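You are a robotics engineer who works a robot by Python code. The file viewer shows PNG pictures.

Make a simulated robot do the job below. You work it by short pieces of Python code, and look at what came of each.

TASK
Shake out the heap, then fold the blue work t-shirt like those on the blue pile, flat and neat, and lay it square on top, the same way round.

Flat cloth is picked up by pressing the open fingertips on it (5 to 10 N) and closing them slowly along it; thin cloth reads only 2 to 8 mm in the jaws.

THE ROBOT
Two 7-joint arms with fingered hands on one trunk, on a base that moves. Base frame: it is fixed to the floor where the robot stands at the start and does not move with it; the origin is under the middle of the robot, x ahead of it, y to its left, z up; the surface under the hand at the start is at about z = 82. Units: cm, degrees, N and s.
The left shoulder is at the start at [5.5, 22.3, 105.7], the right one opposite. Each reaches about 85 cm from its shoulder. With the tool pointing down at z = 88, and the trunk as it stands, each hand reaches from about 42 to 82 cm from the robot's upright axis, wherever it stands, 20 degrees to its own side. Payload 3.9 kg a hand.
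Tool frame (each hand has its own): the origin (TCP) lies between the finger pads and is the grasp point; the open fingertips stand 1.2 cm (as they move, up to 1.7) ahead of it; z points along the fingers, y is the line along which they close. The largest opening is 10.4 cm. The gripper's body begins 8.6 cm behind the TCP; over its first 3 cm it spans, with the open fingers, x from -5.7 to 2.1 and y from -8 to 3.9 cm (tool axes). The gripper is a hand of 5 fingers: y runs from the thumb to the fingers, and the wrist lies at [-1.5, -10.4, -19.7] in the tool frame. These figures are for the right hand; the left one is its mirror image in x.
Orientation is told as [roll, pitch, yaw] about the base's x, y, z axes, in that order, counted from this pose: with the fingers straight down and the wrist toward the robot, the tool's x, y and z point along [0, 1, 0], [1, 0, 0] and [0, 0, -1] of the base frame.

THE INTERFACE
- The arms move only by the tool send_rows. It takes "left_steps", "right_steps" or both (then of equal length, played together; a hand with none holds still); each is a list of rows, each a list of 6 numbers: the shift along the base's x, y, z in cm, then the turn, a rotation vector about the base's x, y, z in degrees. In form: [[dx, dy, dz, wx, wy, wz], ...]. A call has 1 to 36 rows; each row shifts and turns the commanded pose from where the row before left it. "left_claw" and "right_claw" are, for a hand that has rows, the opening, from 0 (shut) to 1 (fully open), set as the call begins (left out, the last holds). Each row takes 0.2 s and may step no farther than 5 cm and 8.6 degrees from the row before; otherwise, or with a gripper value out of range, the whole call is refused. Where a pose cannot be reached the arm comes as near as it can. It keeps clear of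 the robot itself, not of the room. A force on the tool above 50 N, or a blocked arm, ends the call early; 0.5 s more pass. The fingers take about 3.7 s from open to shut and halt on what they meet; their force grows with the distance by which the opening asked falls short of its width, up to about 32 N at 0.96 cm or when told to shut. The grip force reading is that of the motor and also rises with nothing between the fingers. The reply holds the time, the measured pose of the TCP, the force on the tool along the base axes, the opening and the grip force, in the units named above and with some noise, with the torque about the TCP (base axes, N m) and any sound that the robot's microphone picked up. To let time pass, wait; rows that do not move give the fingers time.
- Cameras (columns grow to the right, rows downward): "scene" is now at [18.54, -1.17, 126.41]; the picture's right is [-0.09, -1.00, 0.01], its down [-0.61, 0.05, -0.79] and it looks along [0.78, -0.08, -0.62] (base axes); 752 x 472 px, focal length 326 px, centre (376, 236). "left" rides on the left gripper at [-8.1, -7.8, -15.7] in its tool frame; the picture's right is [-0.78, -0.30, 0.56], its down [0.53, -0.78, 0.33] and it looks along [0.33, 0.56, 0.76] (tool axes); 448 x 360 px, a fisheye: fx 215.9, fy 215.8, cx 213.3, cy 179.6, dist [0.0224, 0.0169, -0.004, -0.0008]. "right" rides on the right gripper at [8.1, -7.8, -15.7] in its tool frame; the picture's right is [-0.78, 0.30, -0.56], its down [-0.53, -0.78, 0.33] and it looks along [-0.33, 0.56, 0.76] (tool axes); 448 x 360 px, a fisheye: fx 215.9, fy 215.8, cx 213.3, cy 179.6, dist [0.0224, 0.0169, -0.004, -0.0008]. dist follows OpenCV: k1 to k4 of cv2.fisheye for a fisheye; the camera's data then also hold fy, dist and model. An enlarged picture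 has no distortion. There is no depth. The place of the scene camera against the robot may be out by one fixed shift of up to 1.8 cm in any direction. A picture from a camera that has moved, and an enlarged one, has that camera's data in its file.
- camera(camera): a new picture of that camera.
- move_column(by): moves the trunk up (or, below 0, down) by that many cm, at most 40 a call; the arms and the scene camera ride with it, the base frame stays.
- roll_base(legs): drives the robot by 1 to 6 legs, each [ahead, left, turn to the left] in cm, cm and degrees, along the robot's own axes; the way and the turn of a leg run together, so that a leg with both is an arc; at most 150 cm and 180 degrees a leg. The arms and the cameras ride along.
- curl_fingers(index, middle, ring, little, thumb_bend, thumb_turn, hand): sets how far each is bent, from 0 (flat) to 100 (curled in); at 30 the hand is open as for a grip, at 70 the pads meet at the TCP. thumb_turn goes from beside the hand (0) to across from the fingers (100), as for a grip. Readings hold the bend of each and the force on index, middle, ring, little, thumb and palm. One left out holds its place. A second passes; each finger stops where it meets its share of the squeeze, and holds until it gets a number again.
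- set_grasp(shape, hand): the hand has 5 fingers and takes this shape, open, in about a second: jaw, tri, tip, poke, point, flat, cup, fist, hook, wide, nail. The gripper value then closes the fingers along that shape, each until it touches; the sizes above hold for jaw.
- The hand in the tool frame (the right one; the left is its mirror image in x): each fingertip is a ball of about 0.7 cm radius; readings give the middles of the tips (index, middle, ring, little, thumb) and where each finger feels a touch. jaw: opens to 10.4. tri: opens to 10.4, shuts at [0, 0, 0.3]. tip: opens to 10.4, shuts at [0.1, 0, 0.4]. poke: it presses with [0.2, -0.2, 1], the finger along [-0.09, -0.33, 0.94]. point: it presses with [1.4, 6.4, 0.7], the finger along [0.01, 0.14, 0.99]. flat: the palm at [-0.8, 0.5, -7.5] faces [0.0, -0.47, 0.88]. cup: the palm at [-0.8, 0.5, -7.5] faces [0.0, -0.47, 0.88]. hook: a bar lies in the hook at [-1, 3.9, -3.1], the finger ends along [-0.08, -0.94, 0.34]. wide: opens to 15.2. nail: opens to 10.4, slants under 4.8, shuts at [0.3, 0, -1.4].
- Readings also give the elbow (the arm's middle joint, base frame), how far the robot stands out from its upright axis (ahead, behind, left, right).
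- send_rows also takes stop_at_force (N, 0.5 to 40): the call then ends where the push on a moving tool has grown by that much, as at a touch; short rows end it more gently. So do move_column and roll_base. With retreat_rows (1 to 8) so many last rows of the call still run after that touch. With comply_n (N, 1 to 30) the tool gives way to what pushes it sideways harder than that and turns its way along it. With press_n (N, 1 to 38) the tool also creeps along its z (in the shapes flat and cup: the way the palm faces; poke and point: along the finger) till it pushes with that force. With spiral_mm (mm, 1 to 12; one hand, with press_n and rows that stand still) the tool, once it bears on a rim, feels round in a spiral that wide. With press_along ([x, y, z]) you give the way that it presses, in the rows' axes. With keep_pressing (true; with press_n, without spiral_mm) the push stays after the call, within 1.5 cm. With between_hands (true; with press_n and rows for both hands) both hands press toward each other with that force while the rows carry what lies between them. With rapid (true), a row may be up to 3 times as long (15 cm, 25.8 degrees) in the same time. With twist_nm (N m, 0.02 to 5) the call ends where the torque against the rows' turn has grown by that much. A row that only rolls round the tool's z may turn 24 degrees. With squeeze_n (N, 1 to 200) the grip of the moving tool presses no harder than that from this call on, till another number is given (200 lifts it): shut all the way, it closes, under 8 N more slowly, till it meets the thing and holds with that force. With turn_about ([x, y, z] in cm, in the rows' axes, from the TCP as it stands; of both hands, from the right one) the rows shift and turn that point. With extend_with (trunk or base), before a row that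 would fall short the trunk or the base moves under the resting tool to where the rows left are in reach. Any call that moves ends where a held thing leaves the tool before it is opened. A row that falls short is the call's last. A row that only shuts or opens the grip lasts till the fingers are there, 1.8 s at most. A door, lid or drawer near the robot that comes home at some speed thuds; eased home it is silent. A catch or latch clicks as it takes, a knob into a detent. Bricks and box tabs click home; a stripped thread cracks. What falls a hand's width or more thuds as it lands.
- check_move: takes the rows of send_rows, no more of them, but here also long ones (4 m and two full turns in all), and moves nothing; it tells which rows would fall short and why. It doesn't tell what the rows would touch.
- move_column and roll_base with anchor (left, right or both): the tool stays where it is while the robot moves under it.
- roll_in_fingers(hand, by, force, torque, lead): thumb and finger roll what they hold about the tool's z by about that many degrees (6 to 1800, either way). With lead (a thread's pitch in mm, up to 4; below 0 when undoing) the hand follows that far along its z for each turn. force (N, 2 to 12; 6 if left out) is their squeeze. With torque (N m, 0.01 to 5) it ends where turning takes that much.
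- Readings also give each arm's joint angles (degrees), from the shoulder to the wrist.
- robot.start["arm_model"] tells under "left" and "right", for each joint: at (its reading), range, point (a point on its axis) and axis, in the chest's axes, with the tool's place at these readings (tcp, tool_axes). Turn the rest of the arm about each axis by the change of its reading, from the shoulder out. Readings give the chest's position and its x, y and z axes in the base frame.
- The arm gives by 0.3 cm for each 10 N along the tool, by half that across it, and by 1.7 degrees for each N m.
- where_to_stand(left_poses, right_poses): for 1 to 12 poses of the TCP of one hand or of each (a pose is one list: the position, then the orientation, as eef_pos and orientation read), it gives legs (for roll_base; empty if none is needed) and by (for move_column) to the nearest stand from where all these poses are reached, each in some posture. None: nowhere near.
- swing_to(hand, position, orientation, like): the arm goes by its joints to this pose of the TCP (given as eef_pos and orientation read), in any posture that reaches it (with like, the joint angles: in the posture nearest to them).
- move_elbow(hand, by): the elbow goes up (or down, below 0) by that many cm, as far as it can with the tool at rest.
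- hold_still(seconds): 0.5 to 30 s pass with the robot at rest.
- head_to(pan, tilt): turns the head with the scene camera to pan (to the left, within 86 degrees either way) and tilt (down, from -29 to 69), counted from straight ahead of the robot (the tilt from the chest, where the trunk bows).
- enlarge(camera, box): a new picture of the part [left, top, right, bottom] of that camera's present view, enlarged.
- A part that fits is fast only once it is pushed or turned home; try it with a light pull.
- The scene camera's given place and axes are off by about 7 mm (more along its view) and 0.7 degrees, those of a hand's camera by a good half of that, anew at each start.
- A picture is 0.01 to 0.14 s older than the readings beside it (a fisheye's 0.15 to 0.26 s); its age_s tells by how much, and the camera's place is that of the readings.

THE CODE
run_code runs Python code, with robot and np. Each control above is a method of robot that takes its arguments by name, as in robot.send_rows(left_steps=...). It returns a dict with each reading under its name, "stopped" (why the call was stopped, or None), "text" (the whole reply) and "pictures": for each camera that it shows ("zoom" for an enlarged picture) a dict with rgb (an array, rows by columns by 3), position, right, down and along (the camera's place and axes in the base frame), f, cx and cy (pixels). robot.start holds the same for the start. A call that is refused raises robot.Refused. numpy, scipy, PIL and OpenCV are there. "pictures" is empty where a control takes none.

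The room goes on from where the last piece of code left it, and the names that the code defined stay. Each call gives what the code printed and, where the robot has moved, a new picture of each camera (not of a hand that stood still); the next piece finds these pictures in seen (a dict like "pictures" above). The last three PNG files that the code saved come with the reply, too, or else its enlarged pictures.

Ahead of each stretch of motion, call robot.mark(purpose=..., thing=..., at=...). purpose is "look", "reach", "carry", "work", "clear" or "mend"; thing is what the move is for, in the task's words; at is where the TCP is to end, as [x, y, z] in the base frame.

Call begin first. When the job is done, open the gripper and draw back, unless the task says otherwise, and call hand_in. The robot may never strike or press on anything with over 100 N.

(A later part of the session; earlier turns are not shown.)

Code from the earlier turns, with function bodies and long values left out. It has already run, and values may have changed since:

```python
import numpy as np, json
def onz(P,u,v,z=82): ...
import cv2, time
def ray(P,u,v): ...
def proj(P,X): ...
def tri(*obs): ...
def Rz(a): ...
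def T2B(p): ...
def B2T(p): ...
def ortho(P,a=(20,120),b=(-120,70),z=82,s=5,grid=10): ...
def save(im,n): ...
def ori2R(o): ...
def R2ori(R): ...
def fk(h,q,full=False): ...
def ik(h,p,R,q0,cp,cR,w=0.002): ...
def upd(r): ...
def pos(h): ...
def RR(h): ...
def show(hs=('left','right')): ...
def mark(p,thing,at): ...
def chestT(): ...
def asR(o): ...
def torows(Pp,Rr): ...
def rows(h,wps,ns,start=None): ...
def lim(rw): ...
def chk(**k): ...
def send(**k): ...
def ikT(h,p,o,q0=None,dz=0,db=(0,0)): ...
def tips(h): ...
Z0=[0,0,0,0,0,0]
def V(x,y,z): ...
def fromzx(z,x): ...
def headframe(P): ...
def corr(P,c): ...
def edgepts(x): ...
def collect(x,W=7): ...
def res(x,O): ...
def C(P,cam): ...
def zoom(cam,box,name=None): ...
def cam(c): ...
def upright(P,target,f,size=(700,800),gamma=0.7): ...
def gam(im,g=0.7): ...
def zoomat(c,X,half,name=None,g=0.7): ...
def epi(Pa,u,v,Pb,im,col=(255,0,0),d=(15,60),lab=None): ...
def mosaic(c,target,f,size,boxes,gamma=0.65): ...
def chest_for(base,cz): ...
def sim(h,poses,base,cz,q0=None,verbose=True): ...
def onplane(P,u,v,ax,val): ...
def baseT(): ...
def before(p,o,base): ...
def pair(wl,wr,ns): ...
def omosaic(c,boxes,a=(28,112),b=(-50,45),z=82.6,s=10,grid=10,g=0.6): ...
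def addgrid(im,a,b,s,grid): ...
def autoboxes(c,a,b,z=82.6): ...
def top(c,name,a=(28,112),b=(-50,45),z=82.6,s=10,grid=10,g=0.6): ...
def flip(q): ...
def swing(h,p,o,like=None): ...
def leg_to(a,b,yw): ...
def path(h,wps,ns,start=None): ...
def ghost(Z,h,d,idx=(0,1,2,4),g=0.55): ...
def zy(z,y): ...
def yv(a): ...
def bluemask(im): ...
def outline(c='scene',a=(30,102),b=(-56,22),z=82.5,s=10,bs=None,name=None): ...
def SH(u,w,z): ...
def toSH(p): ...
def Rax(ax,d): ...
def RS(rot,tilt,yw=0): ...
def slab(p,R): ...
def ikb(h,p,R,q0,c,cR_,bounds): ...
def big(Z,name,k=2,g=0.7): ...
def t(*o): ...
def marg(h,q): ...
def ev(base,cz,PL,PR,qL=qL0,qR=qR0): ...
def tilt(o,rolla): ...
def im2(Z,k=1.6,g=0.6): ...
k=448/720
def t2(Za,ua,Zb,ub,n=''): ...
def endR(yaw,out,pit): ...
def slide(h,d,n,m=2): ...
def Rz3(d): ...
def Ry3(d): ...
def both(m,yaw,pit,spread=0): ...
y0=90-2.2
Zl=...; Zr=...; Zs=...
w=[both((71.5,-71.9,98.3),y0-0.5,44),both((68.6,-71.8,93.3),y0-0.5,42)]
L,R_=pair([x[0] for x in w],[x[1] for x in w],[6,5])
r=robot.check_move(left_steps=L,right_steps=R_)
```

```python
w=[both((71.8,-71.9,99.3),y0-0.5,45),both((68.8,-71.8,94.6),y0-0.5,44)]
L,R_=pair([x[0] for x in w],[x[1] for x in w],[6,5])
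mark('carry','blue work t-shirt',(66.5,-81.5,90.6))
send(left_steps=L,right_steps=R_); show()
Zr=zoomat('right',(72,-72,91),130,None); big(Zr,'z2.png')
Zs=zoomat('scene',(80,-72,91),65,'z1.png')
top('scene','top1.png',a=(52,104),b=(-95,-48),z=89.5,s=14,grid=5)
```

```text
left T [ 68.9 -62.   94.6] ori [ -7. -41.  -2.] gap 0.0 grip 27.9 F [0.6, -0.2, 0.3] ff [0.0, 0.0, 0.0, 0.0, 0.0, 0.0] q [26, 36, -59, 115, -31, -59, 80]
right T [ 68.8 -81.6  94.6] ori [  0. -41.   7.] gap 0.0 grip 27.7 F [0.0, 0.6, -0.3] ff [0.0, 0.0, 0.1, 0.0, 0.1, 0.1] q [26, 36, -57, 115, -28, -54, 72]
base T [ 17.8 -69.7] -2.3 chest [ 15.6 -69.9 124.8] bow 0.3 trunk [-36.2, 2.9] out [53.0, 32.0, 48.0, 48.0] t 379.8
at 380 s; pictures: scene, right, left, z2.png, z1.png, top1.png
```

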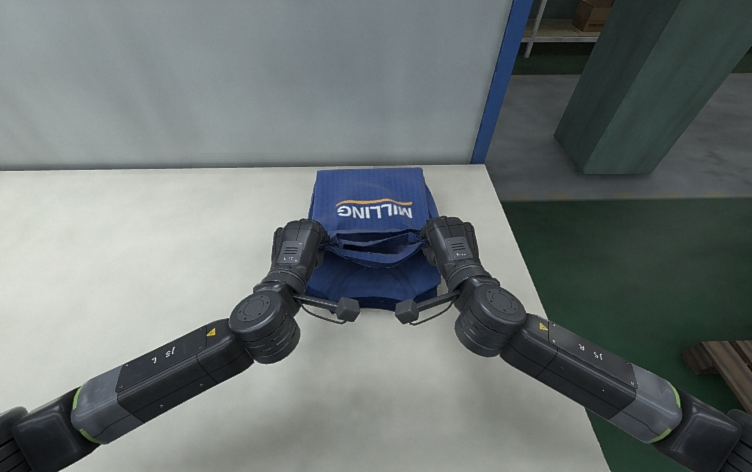

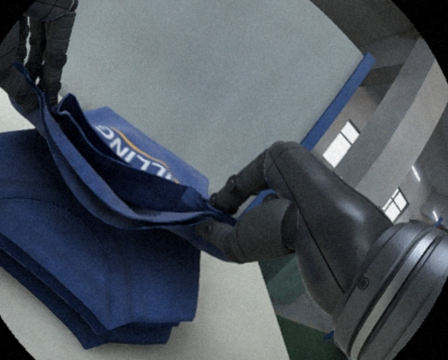

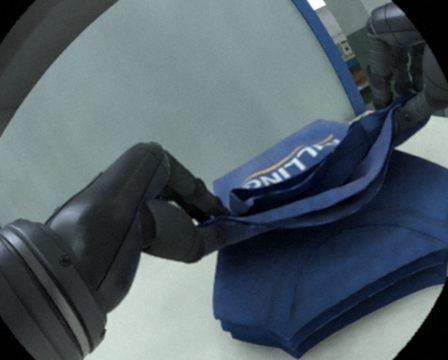

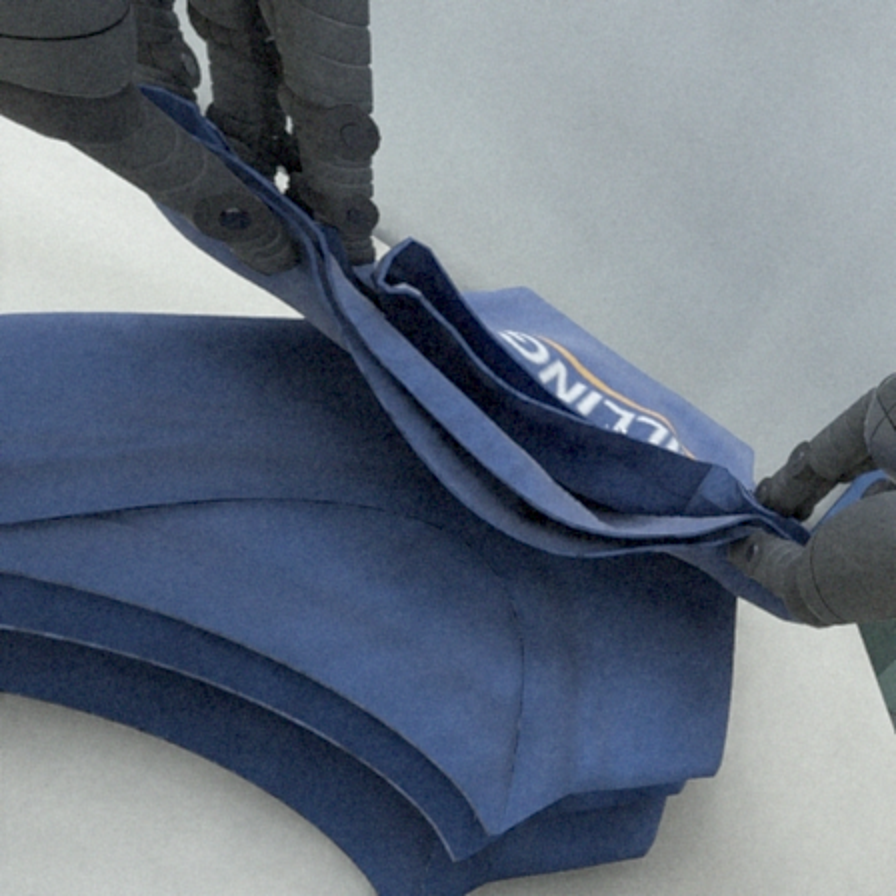

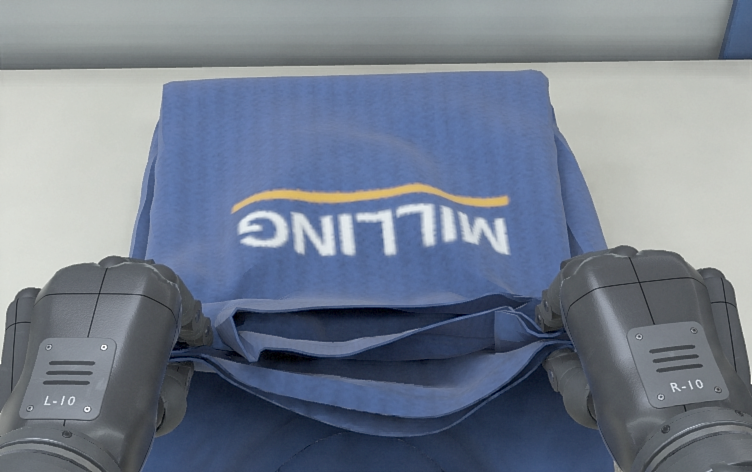

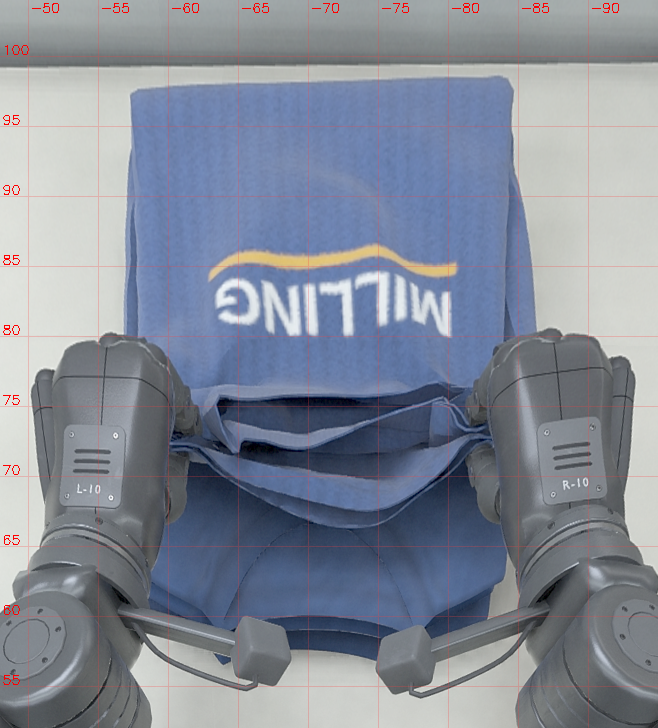

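```python
Zr=zoomat('right',(95,-72,90.5),75,None); big(Zr,'z2.png')
Zl=zoomat('left',(95,-72,90.5),75,None); big(Zl,'z3.png')
```

```text
at 380 s; pictures: z2.png, z3.png
```

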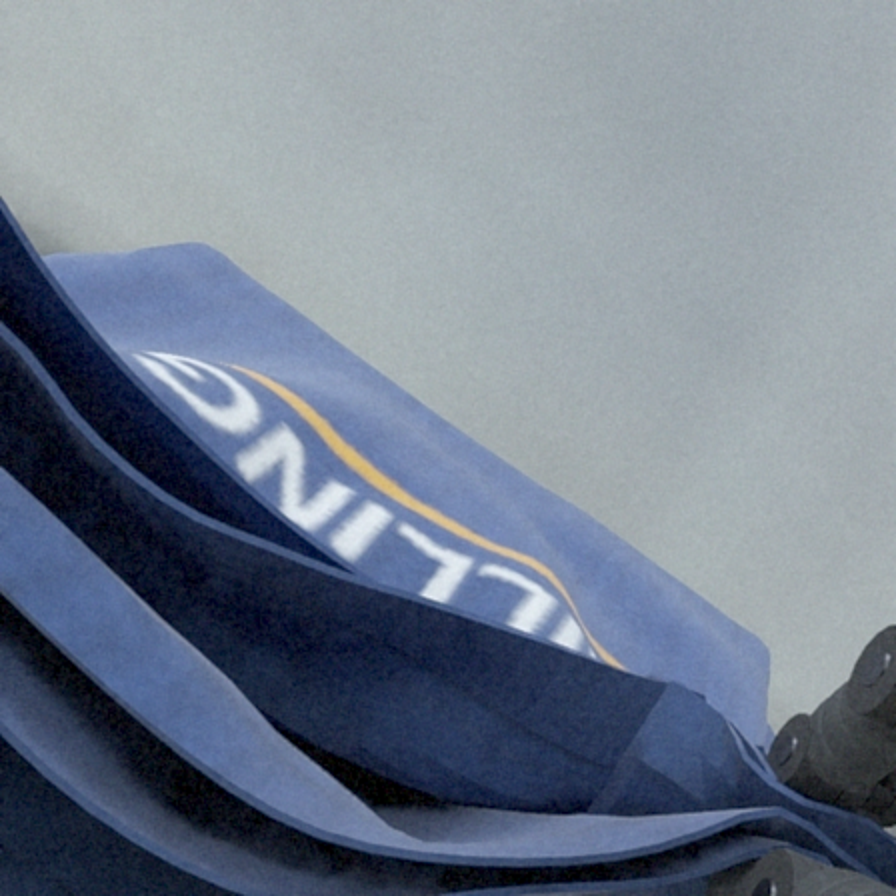

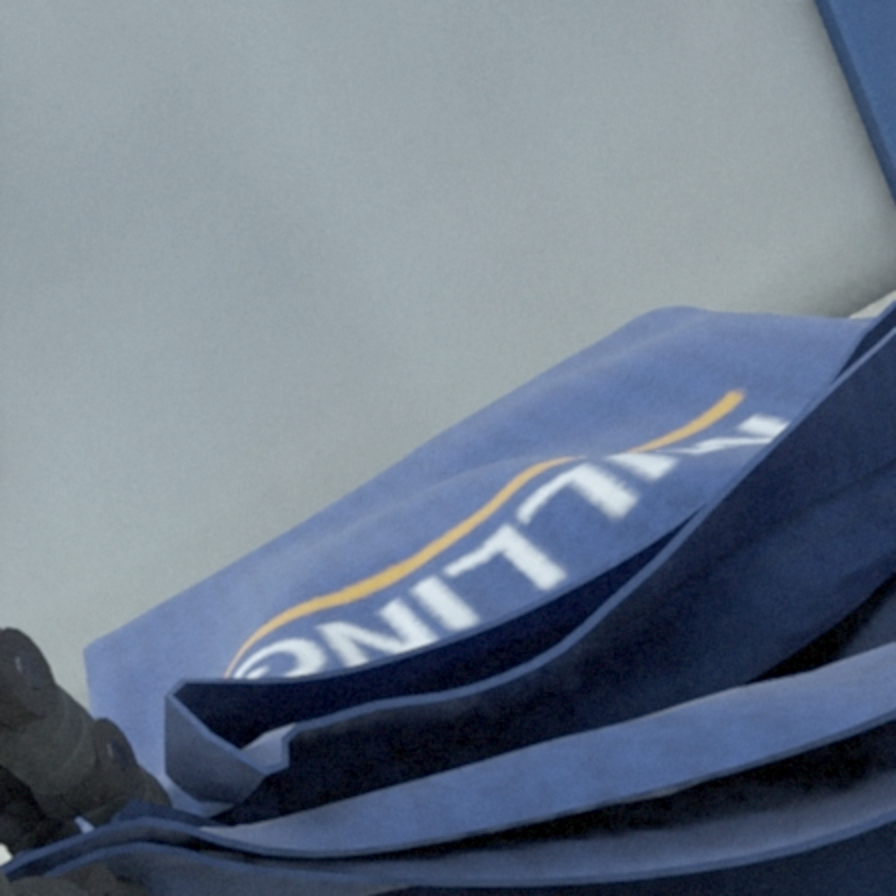

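```python
t((Zs,166,84),(Zr,200/2,244/2),(Zl,87/2,650/2))
t((Zs,542,72),(Zr,766/2,647/2),(Zl,665/2,308/2))
print('logo')
t((Zs,509,202),(Zl,741/2,396/2)); t((Zs,233,211),(Zr,226/2,365/2)); t((Zs,419,189),(Zr,532/2,564/2),(Zl,545/2,465/2))
```

```text
[ 95.2 -57.8  91. ] [0.09, 0.16, 0.18]
[ 95.9 -84.3  91.1] [0.43, 0.17, 0.35]
logo
[ 83.3 -80.4  90.8] [0.08, 0.08]
[ 82.8 -64.   91.4] [0.89, 0.89]
[ 83.1 -74.8  92. ] [0.14, 0.1, 0.22]
at 380 s; pictures: none, as the robot has not moved
```

```python
w=[both((66.7,-71.6,93.5),y0-2.5,43),both((65.4,-71.4,91.4),y0-3.5,42),both((65.1,-71.4,90.2),y0-3.5,42)]
L,R_=pair([x[0] for x in w],[x[1] for x in w],[4,4,3])
r=robot.check_move(left_steps=L,right_steps=R_); print(lim(L),lim(R_),r['text'][:100])
if 'every row is in reach' in r['text']:
    send(left_steps=L,right_steps=R_); show()
    Zr=zoomat('right',(68,-72,90),120,None); big(Zr,'z2.png')
    Zs=zoomat('scene',(77,-72,90),70,'z1.png')
    top('scene','top1.png',a=(52,104),b=(-95,-48),z=90.3,s=14,grid=5)
```

```text
(np.float64(0.6), np.float64(0.6), 11) (np.float64(0.8), np.float64(0.6), 11) every row is in reach
left fingertips at the last pose, as now bent (base frame): [[83.4, -36.7, 90.
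left T [ 65.6 -61.7  90.5] ori [ -7. -40.  -6.] gap 0.0 grip 28.2 F [1.2, -0.4, 4.7] ff [0.0, 0.0, 0.0, 0.0, 0.0, 0.1] q [20, 38, -60, 115, -36, -53, 84]
right T [ 64.4 -81.2  90.4] ori [  1. -39.   4.] gap 0.0 grip 28.3 F [1.2, 0.9, 4.2] ff [0.0, 0.0, 0.1, 0.0, 0.1, 0.1] q [19, 35, -59, 116, -37, -58, 77]
base T [ 17.8 -69.7] -2.3 chest [ 15.4 -69.9 124.8] bow 0.2 trunk [-36.2, 2.9] out [50.0, 33.0, 49.0, 47.0] t 383.1
at 387 s; pictures: scene, right, left, z2.png, z1.png, top1.png
```

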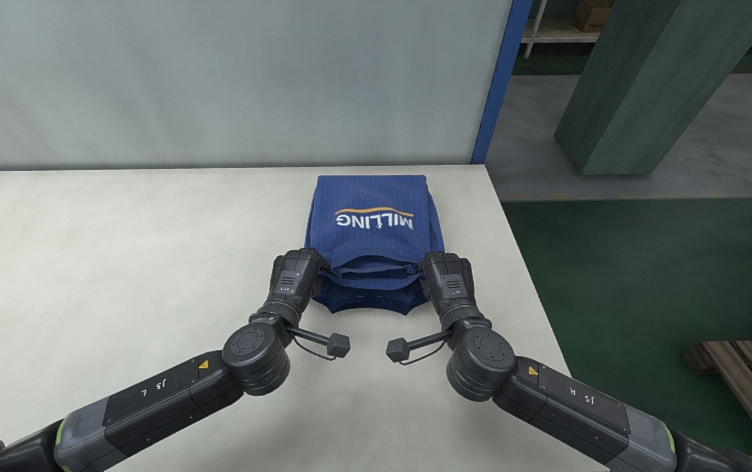

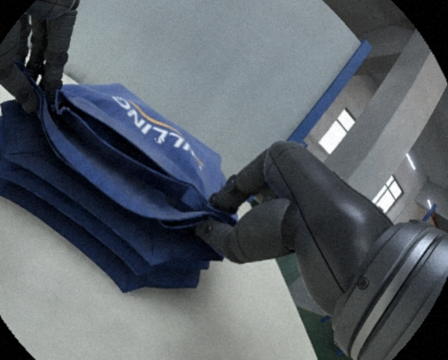

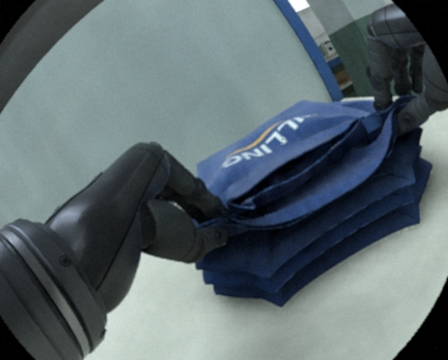

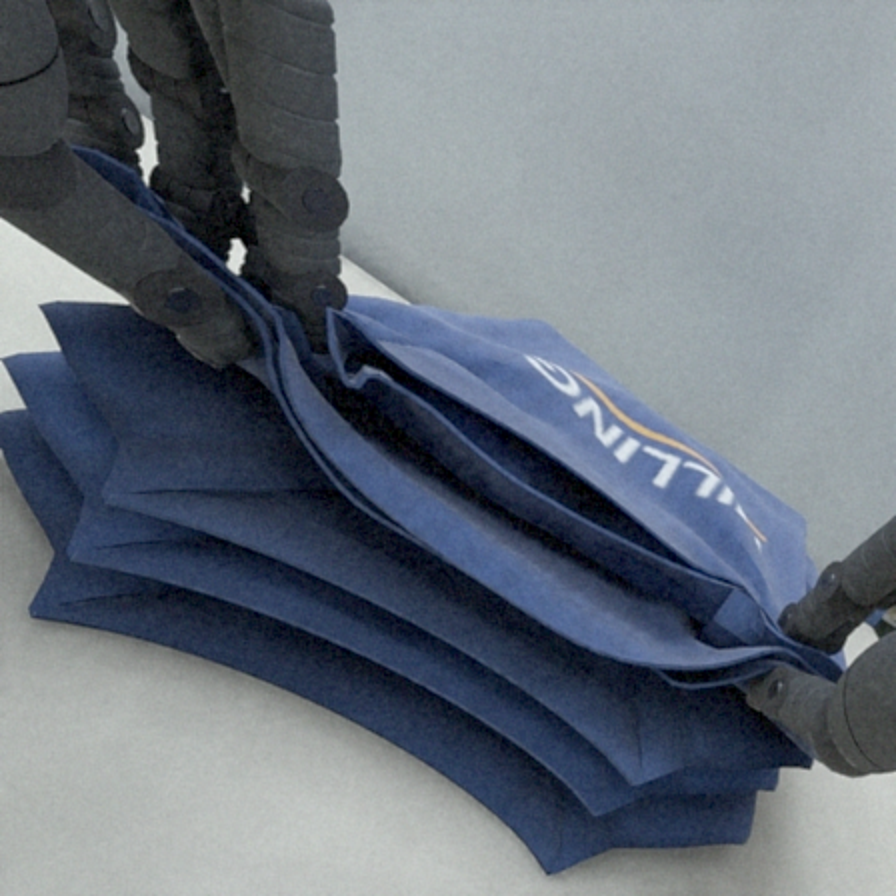

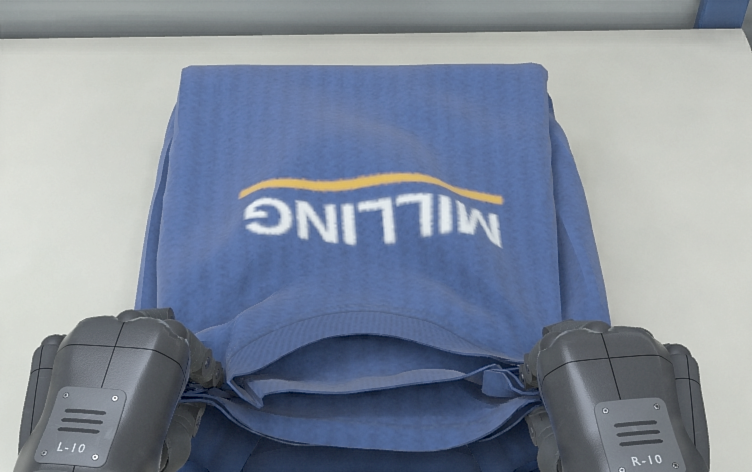

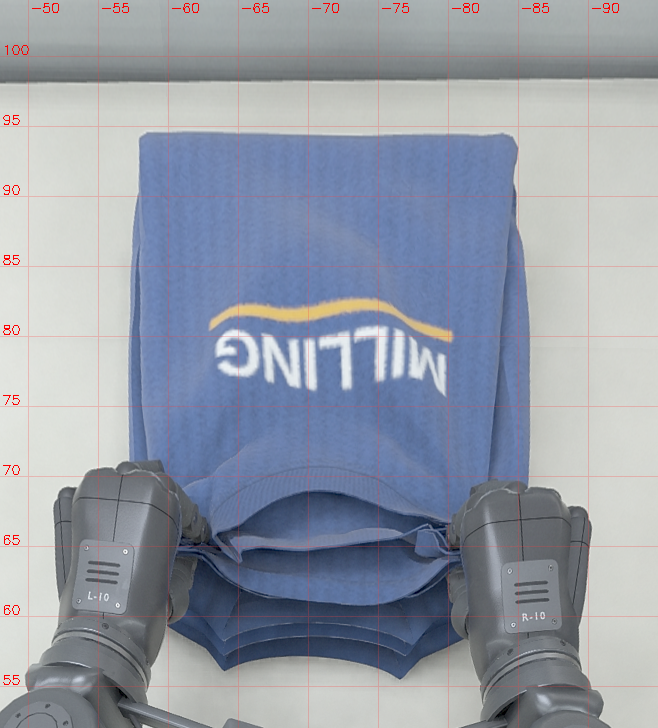

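```python
pl3=pos('left'); pr3=pos('right')
mark('clear','blue work t-shirt',pr3+[-8,-1,3.5])
L,R_=pair([(pl3+[0,0,1.1],None)],[(pr3+[0,0,1.1],None)],[5])
send(left_steps=L+[Z0],right_steps=R_+[Z0],left_claw=0.25,right_claw=0.25); show()
L,R_=pair([(pl3+[-3.5,0,1.0],None),(pl3+[-7.5,0.5,3.0],None)],[(pr3+[-3.5,0,1.0],None),(pr3+[-7.5,-0.5,3.0],None)],[5,4])
r=robot.check_move(left_steps=L,right_steps=R_); print(r['text'][:100])
if 'every row is in reach' in r['text']:
    send(left_steps=L,right_steps=R_); show()
Zr=zoomat('right',(68,-72,90),100,None); big(Zr,'z2.png')
Zs=zoomat('scene',(77,-72,90),70,'z1.png')
top('scene','top1.png',a=(52,104),b=(-95,-48),z=90.3,s=14,grid=5)
```

```text
left T [ 65.7 -61.6  91.4] ori [ -7. -39.  -5.] gap 2.29 grip 1.1 F [0.1, -0.3, 0.4] ff [0.0, 0.0, 0.0, 0.1, 0.0, 0.0] q [21, 38, -59, 117, -34, -54, 83]
right T [ 64.5 -81.2  91.2] ori [  1. -39.   4.] gap 2.29 grip 1.1 F [-0.3, 0.3, -0.3] ff [0.0, 0.0, 0.0, 0.0, 0.0, 0.0] q [20, 35, -59, 117, -35, -59, 75]
base T [ 17.8 -69.7] -2.3 chest [ 15.5 -69.9 124.8] bow 0.2 trunk [-36.2, 2.9] out [50.0, 33.0, 49.0, 47.0] t 389.2
every row is in reach
left fingertips at the last pose, as now bent (base frame): [[77.1, -38.4, 94.
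left T [ 58.1 -61.2  93.5] ori [ -7. -39.  -5.] gap 2.48 grip 0.0 F [0.4, -0.3, 0.4] ff [0.1, 0.0, 0.0, 0.0, 0.0, 0.1] q [14, 43, -62, 130, -40, -63, 82]
right T [ 56.9 -81.7  93.4] ori [  1. -39.   4.] gap 2.33 grip 0.1 F [0.1, 0.4, -0.3] ff [0.0, 0.0, 0.1, 0.0, 0.1, 0.0] q [11, 40, -60, 131, -41, -66, 74]
base T [ 17.8 -69.7] -2.3 chest [ 15.4 -69.9 124.8] bow 0.2 trunk [-36.2, 2.9] out [43.0, 33.0, 51.0, 50.0] t 392.2
at 392 s; pictures: scene, right, left, z2.png, z1.png, top1.png
```

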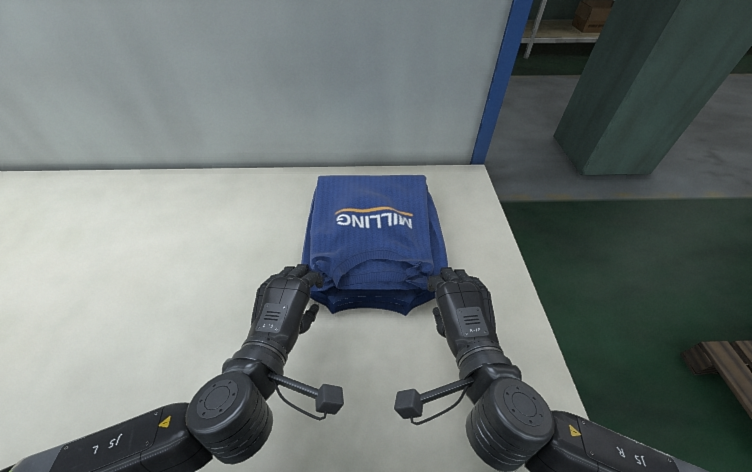

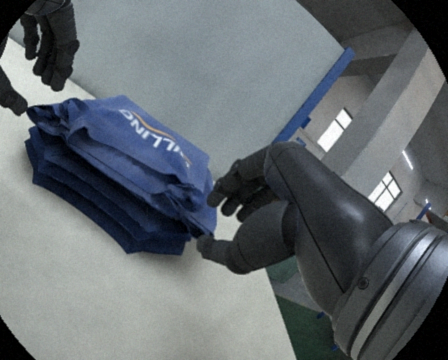

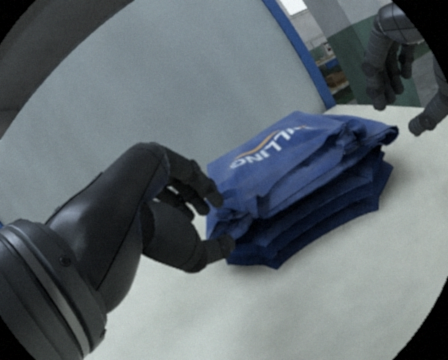

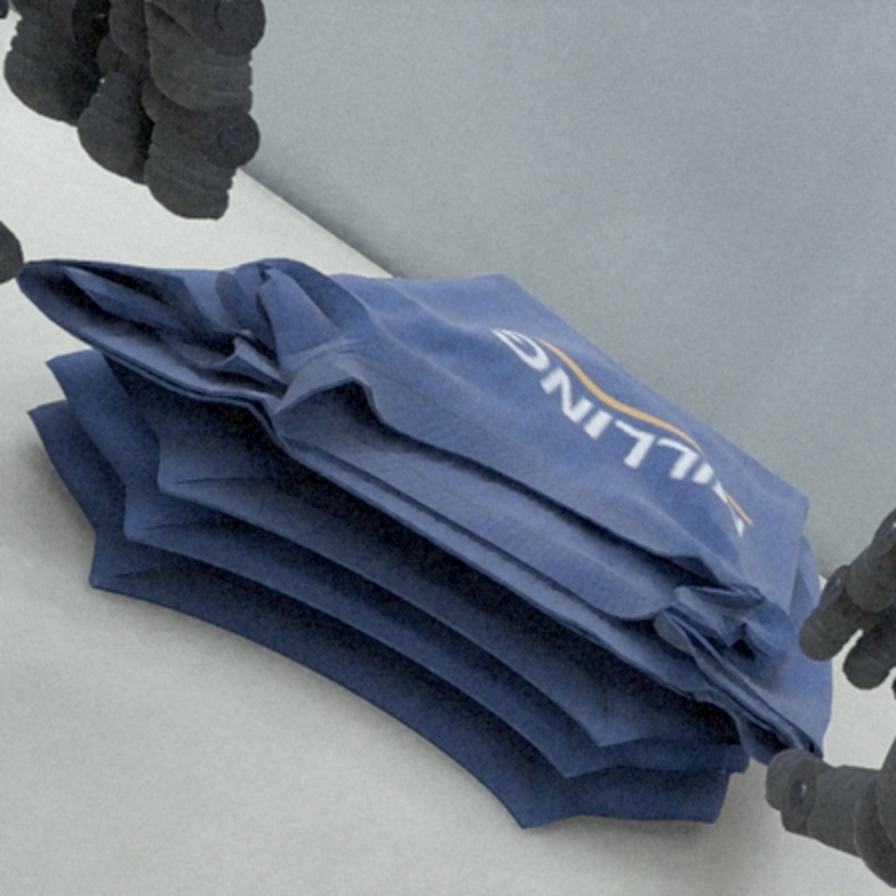

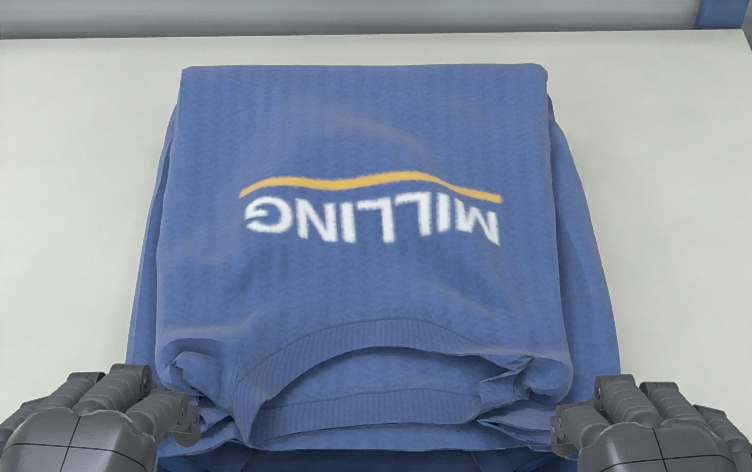

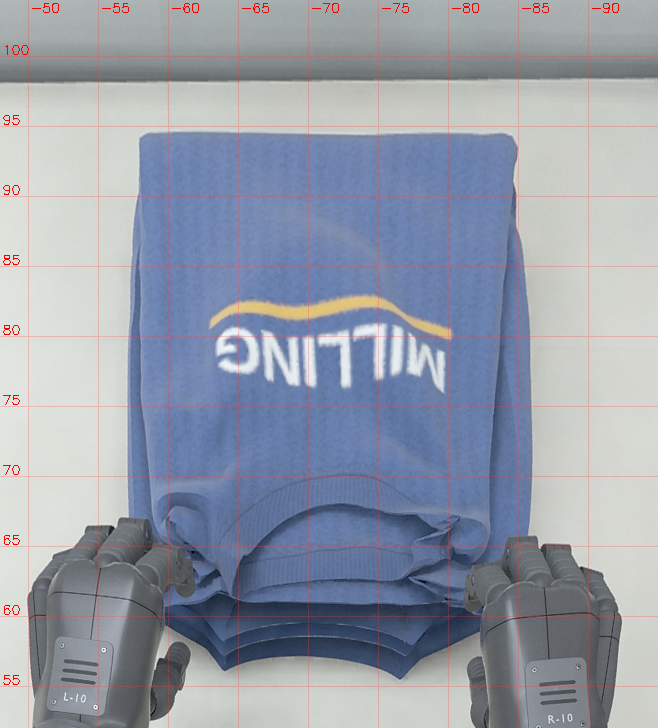

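```python
Zr1=zoomat('right',(64,-79.5,91),50,None); Zl1=zoomat('left',(64,-79.5,91),36,None)
Zr2=zoomat('right',(64,-62,91),38,None); Zl2=zoomat('left',(64,-62,91),50,None)
save(np.hstack([im2(Zl1,g=0.5),im2(Zr1,g=0.5)]),'z1.png'); save(np.hstack([im2(Zl2,g=0.5),im2(Zr2,g=0.5)]),'z2.png')
Zs1=zoomat('scene',(64,-78,91),25,None); Zs2=zoomat('scene',(64,-63,91),25,None)
save(np.hstack([np.array(gam(Zs2['rgb'],0.6)),np.array(gam(Zs1['rgb'],0.6))]),'z3.png')
```

```text
at 392 s; pictures: z1.png, z2.png, z3.png
```

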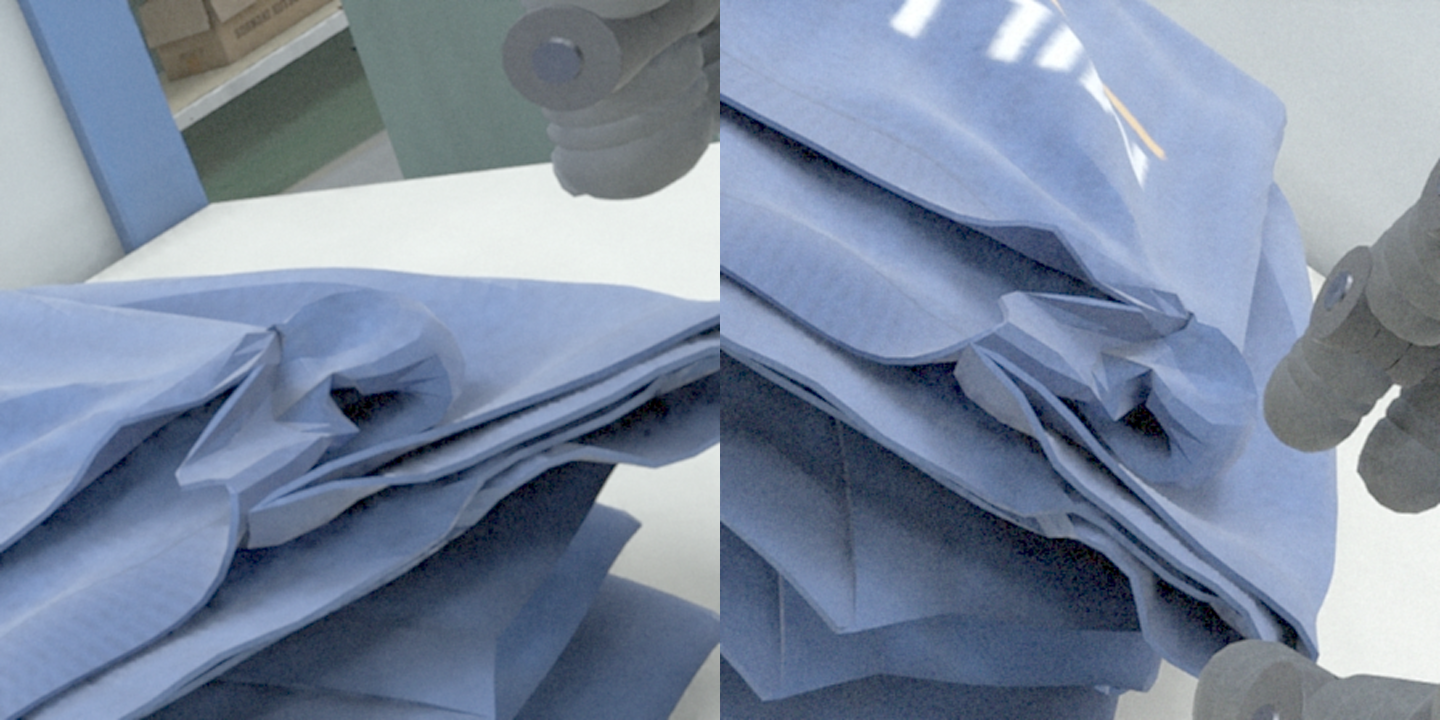

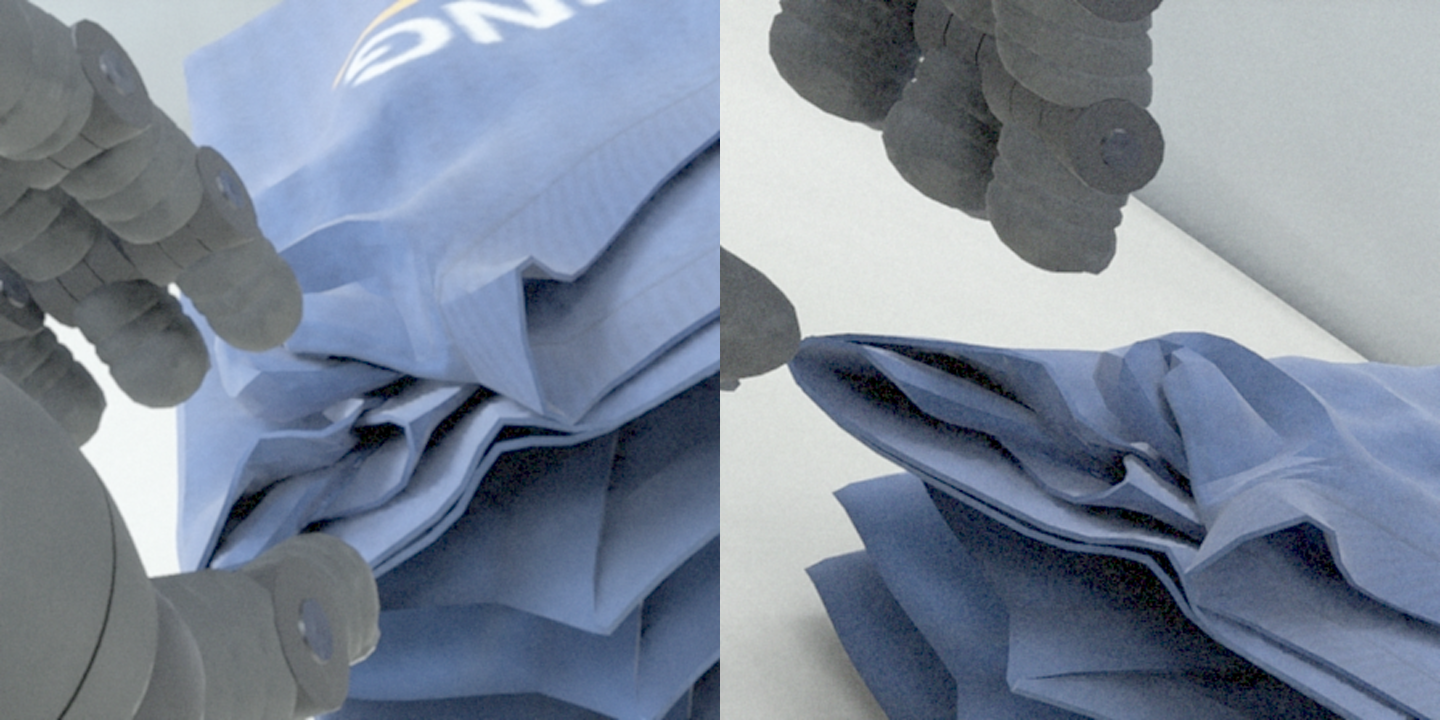

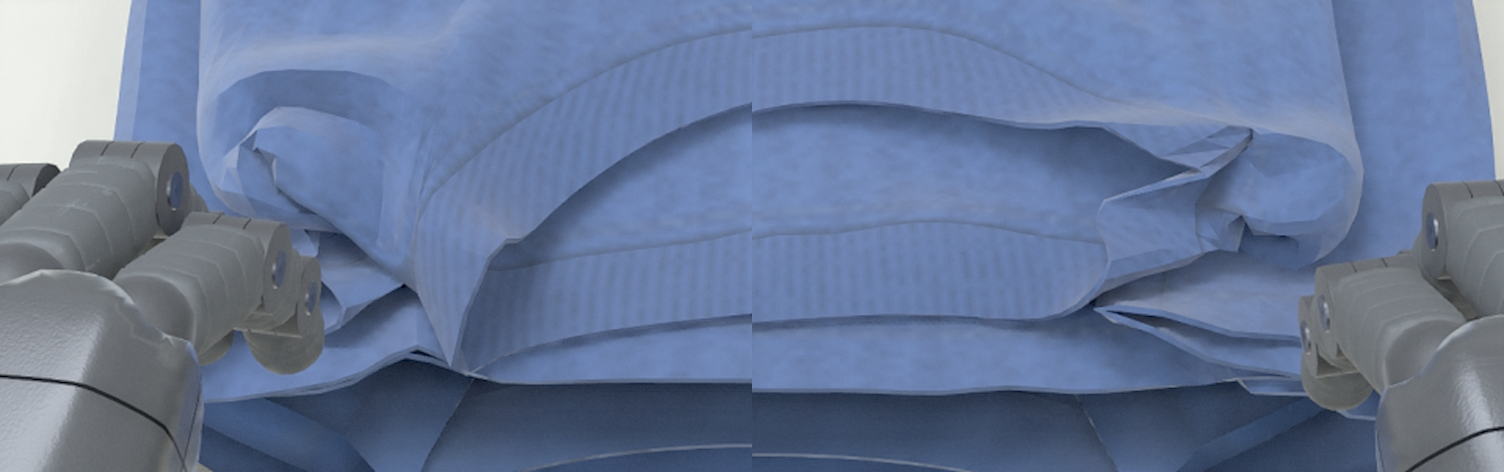

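```python
def t3(n,Zl_,ul,Zr_,ur,Zs_,us,off=0):
    o=[]
    if ul: o.append((Zl_,ul[0]*k,ul[1]*k))
    if ur: o.append((Zr_,(ur[0]-720)*k,ur[1]*k))
    if us: o.append((Zs_,us[0]-off,us[1]))
    X,e=tri(*o); print(n,B2T(X).round(1),e)
t3('A neck tip',Zl1,(178,478),Zr1,(1003,297),Zs1,(1100,205),752)
t3('B apex',Zl1,(277,328),Zr1,(1190,317),Zs1,(1250,130),752)
t3('C back rib',Zl1,(235,492),Zr1,(1005,325),Zs1,(1110,262),752)
t3('D hemflap',Zl1,(250,510),Zr1,(975,345),Zs1,(1098,308),752)
t3('E seam',Zl1,(357,430),Zr1,(1117,420),Zs1,(1237,250),752)
t3('F front rib kink',Zl1,(125,425),Zr1,(1055,228),Zs1,(1100,127),752)
t3('G roll',Zl1,(330,385),Zr1,(1150,372),Zs1,(1240,217),752)
t3('L neck tip',Zl2,(568,422),Zr2,(1188,575),Zs2,(455,368))
t3('L rib kink',Zl2,(528,258),Zr2,(1305,522),Zs2,(503,242))
t3('L pleat',Zl2,None,Zr2,(1170,345),Zs2,(258,130))
t3('L rib/seam',Zl2,(480,385),Zr2,(1203,530),Zs2,(413,287))
t3('L hem flap',Zl2,(410,425),Zr2,(1127,455),Zs2,(338,308))
t3('L hem corner',Zl2,(195,570),Zr2,(795,352),Zs2,None)
t3('R hem corner',Zl1,None,Zr1,(1315,655),Zs1,None) if False else None
for h in ('left','right'): print(h,np.array([B2T(x) for x in tips(h)]).round(1).tolist())
```

```text
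A neck tip [ 65.2 -77.5  90.4] [0.02, 0.07, 0.09]
B apex [ 66.  -80.6  91.7] [0.05, 0.15, 0.14]
C back rib [ 63.8 -77.6  90.4] [0.15, 0.2, 0.11]
D hemflap [ 62.8 -77.3  90.4] [0.07, 0.16, 0.1]
E seam [ 64.4 -80.3  89.9] [0.07, 0.18, 0.12]
F front rib kink [ 66.3 -77.6  91.5] [0.1, 0.18, 0.14]
G roll [ 64.5 -80.3  90.9] [0.12, 0.22, 0.11]
L neck tip [ 62.2 -64.5  89. ] [0.26, 0.23, 0.1]
L rib kink [ 63.9 -65.3  90.9] [0.05, 0.12, 0.1]
L pleat [ 66.3 -60.4  91.6] [0.01, 0.01]
L rib/seam [ 64.1 -63.5  89.2] [0.11, 0.13, 0.05]
L hem flap [ 63.1 -62.2  90. ] [0.32, 0.32, 0.1]
L hem corner [ 62.1 -57.8  89.4] [0.33, 0.33]
left [[59.9, -62.0, 94.5], [60.1, -60.3, 94.3], [60.1, -58.7, 94.6], [59.9, -56.9, 95.3], [56.7, -61.1, 92.0]]
right [[58.7, -80.9, 94.3], [58.8, -82.6, 94.3], [58.8, -84.2, 94.7], [58.3, -85.9, 95.6], [55.5, -81.7, 91.9]]
at 392 s; pictures: none, as the robot has not moved
```

```python
nL=np.array([63.3,-64.7,90.2]); nR=np.array([64.4,-78.2,90.7]); oLn=[0,-3,-72]; oRn=[0,-5,15]
L,R_=pair([((60,-62,96),[-3,-22,-35]),(nL+[0,0,3.6],oLn)],[((59.5,-80.5,96),[0,-22,9]),(nR+[0,0,3.6],oRn)],[6,7])
chk(left_steps=L,right_steps=R_)
sim('left',[(nL,oLn),((60.4,-63.9,94),oLn),((60.4,-63.9,90),oLn)],baseT(),124.8)
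sim('right',[(nR,oRn),((59.9,-78,94),[0,-3,65]),((59.9,-78,90),[0,-3,72])],baseT(),124.8);
```

```text
left_steps (np.float64(0.8), np.float64(5.9), 13)
right_steps (np.float64(1.0), np.float64(2.9), 13)
every row is in reach
left fingertips at the last pose, as now bent (base frame): [[82.1, -41.7, 93.5], [83.5, -40.6, 93.5], [84.8, -39.7, 93.9], [86.1, -38.8, 95.1], [80.1, -38.1, 93.4]]
right fingertips at the last pose, as now bent (base frame): [[88.3, -50.4, 94.1], [89.2, -51.8, 94.1], [90.2, -53.1, 94.5], [91.1, -54.4, 95.7], [85.2, -53.2, 93.8]]
  left [ 63. -65.  90.] [ 40.  33. -49.  99.  67. -66. -25.] 0.0 elbow [ 40. -32. 104.]
  left [ 60. -64.  94.] [ 41.  37. -47. 109.  68. -69. -18.] 0.0 elbow [ 40. -30. 105.]
  left [ 60. -64.  90.] [ 37.  36. -49. 105.  66. -65. -22.] 0.0 elbow [ 39. -30. 104.]
  right [ 64. -78.  91.] [ 37.  29. -55. 111.  20. -75.  44.] 0.0 elbow [  37. -107.  102.]
  right [ 60. -78.  94.] [ 41.  36. -48. 109.  65. -69. -14.] 0.0 elbow [  37. -111.  105.]
  right [ 60. -78.  90.] [ 39.  35. -50. 103.  69. -66. -27.] 0.0 elbow [  36. -110.  104.]
at 392 s; pictures: scene
```

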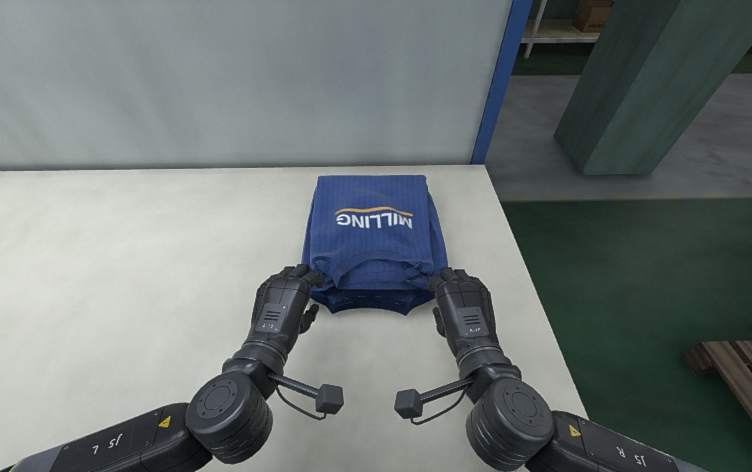

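```python
mark('reach','blue work t-shirt (neck points)',nR)
upd(robot.set_grasp(shape='tip',hand='left')); upd(robot.set_grasp(shape='tip',hand='right'))
L,R_=pair([((60,-62,96),[-3,-22,-35]),(nL+[0,0,3.4],oLn)],[((59.5,-80.5,96),[0,-22,9]),(nR+[0,0,3.4],oRn)],[7,9])
send(left_steps=L,right_steps=R_,left_claw=0.22,right_claw=0.22); show()
for h in ('left','right'): print(h,np.array([B2T(x) for x in tips(h)]).round(1).tolist())
Zr=zoomat('right',nR,55,None); Zl=zoomat('left',nL,55,None)
gr=ghost(Zr,'right',[0,0,-3.4],idx=(0,4)); gl=ghost(Zl,'left',[0,0,-3.4],idx=(0,4))
save(cv2.resize(np.array(gr),(896,896),interpolation=cv2.INTER_CUBIC),'z2.png'); save(cv2.resize(np.array(gl),(896,896),interpolation=cv2.INTER_CUBIC),'z3.png')
Za=zoomat('left',nR,35,None); Zb=zoomat('right',nL,35,None)
save(np.hstack([cv2.resize(np.array(ghost(Zb,'left',[0,0,-3.4],idx=(0,4))),(720,720)),cv2.resize(np.array(ghost(Za,'right',[0,0,-3.4],idx=(0,4))),(720,720))]),'z1.png')
```

```text
left T [ 63.4 -64.7  93.6] ori [ -0.  -3. -72.] gap 2.26 grip 0.0 F [0.5, 0.2, 0.1] ff [0.0, 0.0, 0.0, 0.0, 0.0, 0.0] q [73, 42, -88, 101, 86, -44, -16]
right T [ 64.4 -78.3  94. ] ori [ 0. -5. 15.] gap 2.15 grip 0.0 F [-0.2, 0.4, -0.2] ff [0.0, 0.0, 0.0, 0.1, 0.1, 0.1] q [41, 29, -54, 114, 23, -80, 44]
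base T [ 17.8 -69.7] -2.3 chest [ 15.7 -69.9 124.8] bow 0.3 trunk [-36.2, 2.9] out [51.0, 32.0, 50.0, 44.0] t 398.5
left [[64.0, -66.5, 93.2], [64.1, -63.9, 98.3], [65.5, -63.0, 99.1], [66.5, -62.6, 99.7], [62.8, -62.9, 93.1]]
right [[66.2, -77.8, 93.9], [63.8, -79.3, 98.7], [63.9, -80.9, 99.6], [64.1, -82.1, 100.1], [62.6, -78.7, 93.6]]
at 399 s; pictures: scene, right, left, z2.png, z3.png, z1.png
```

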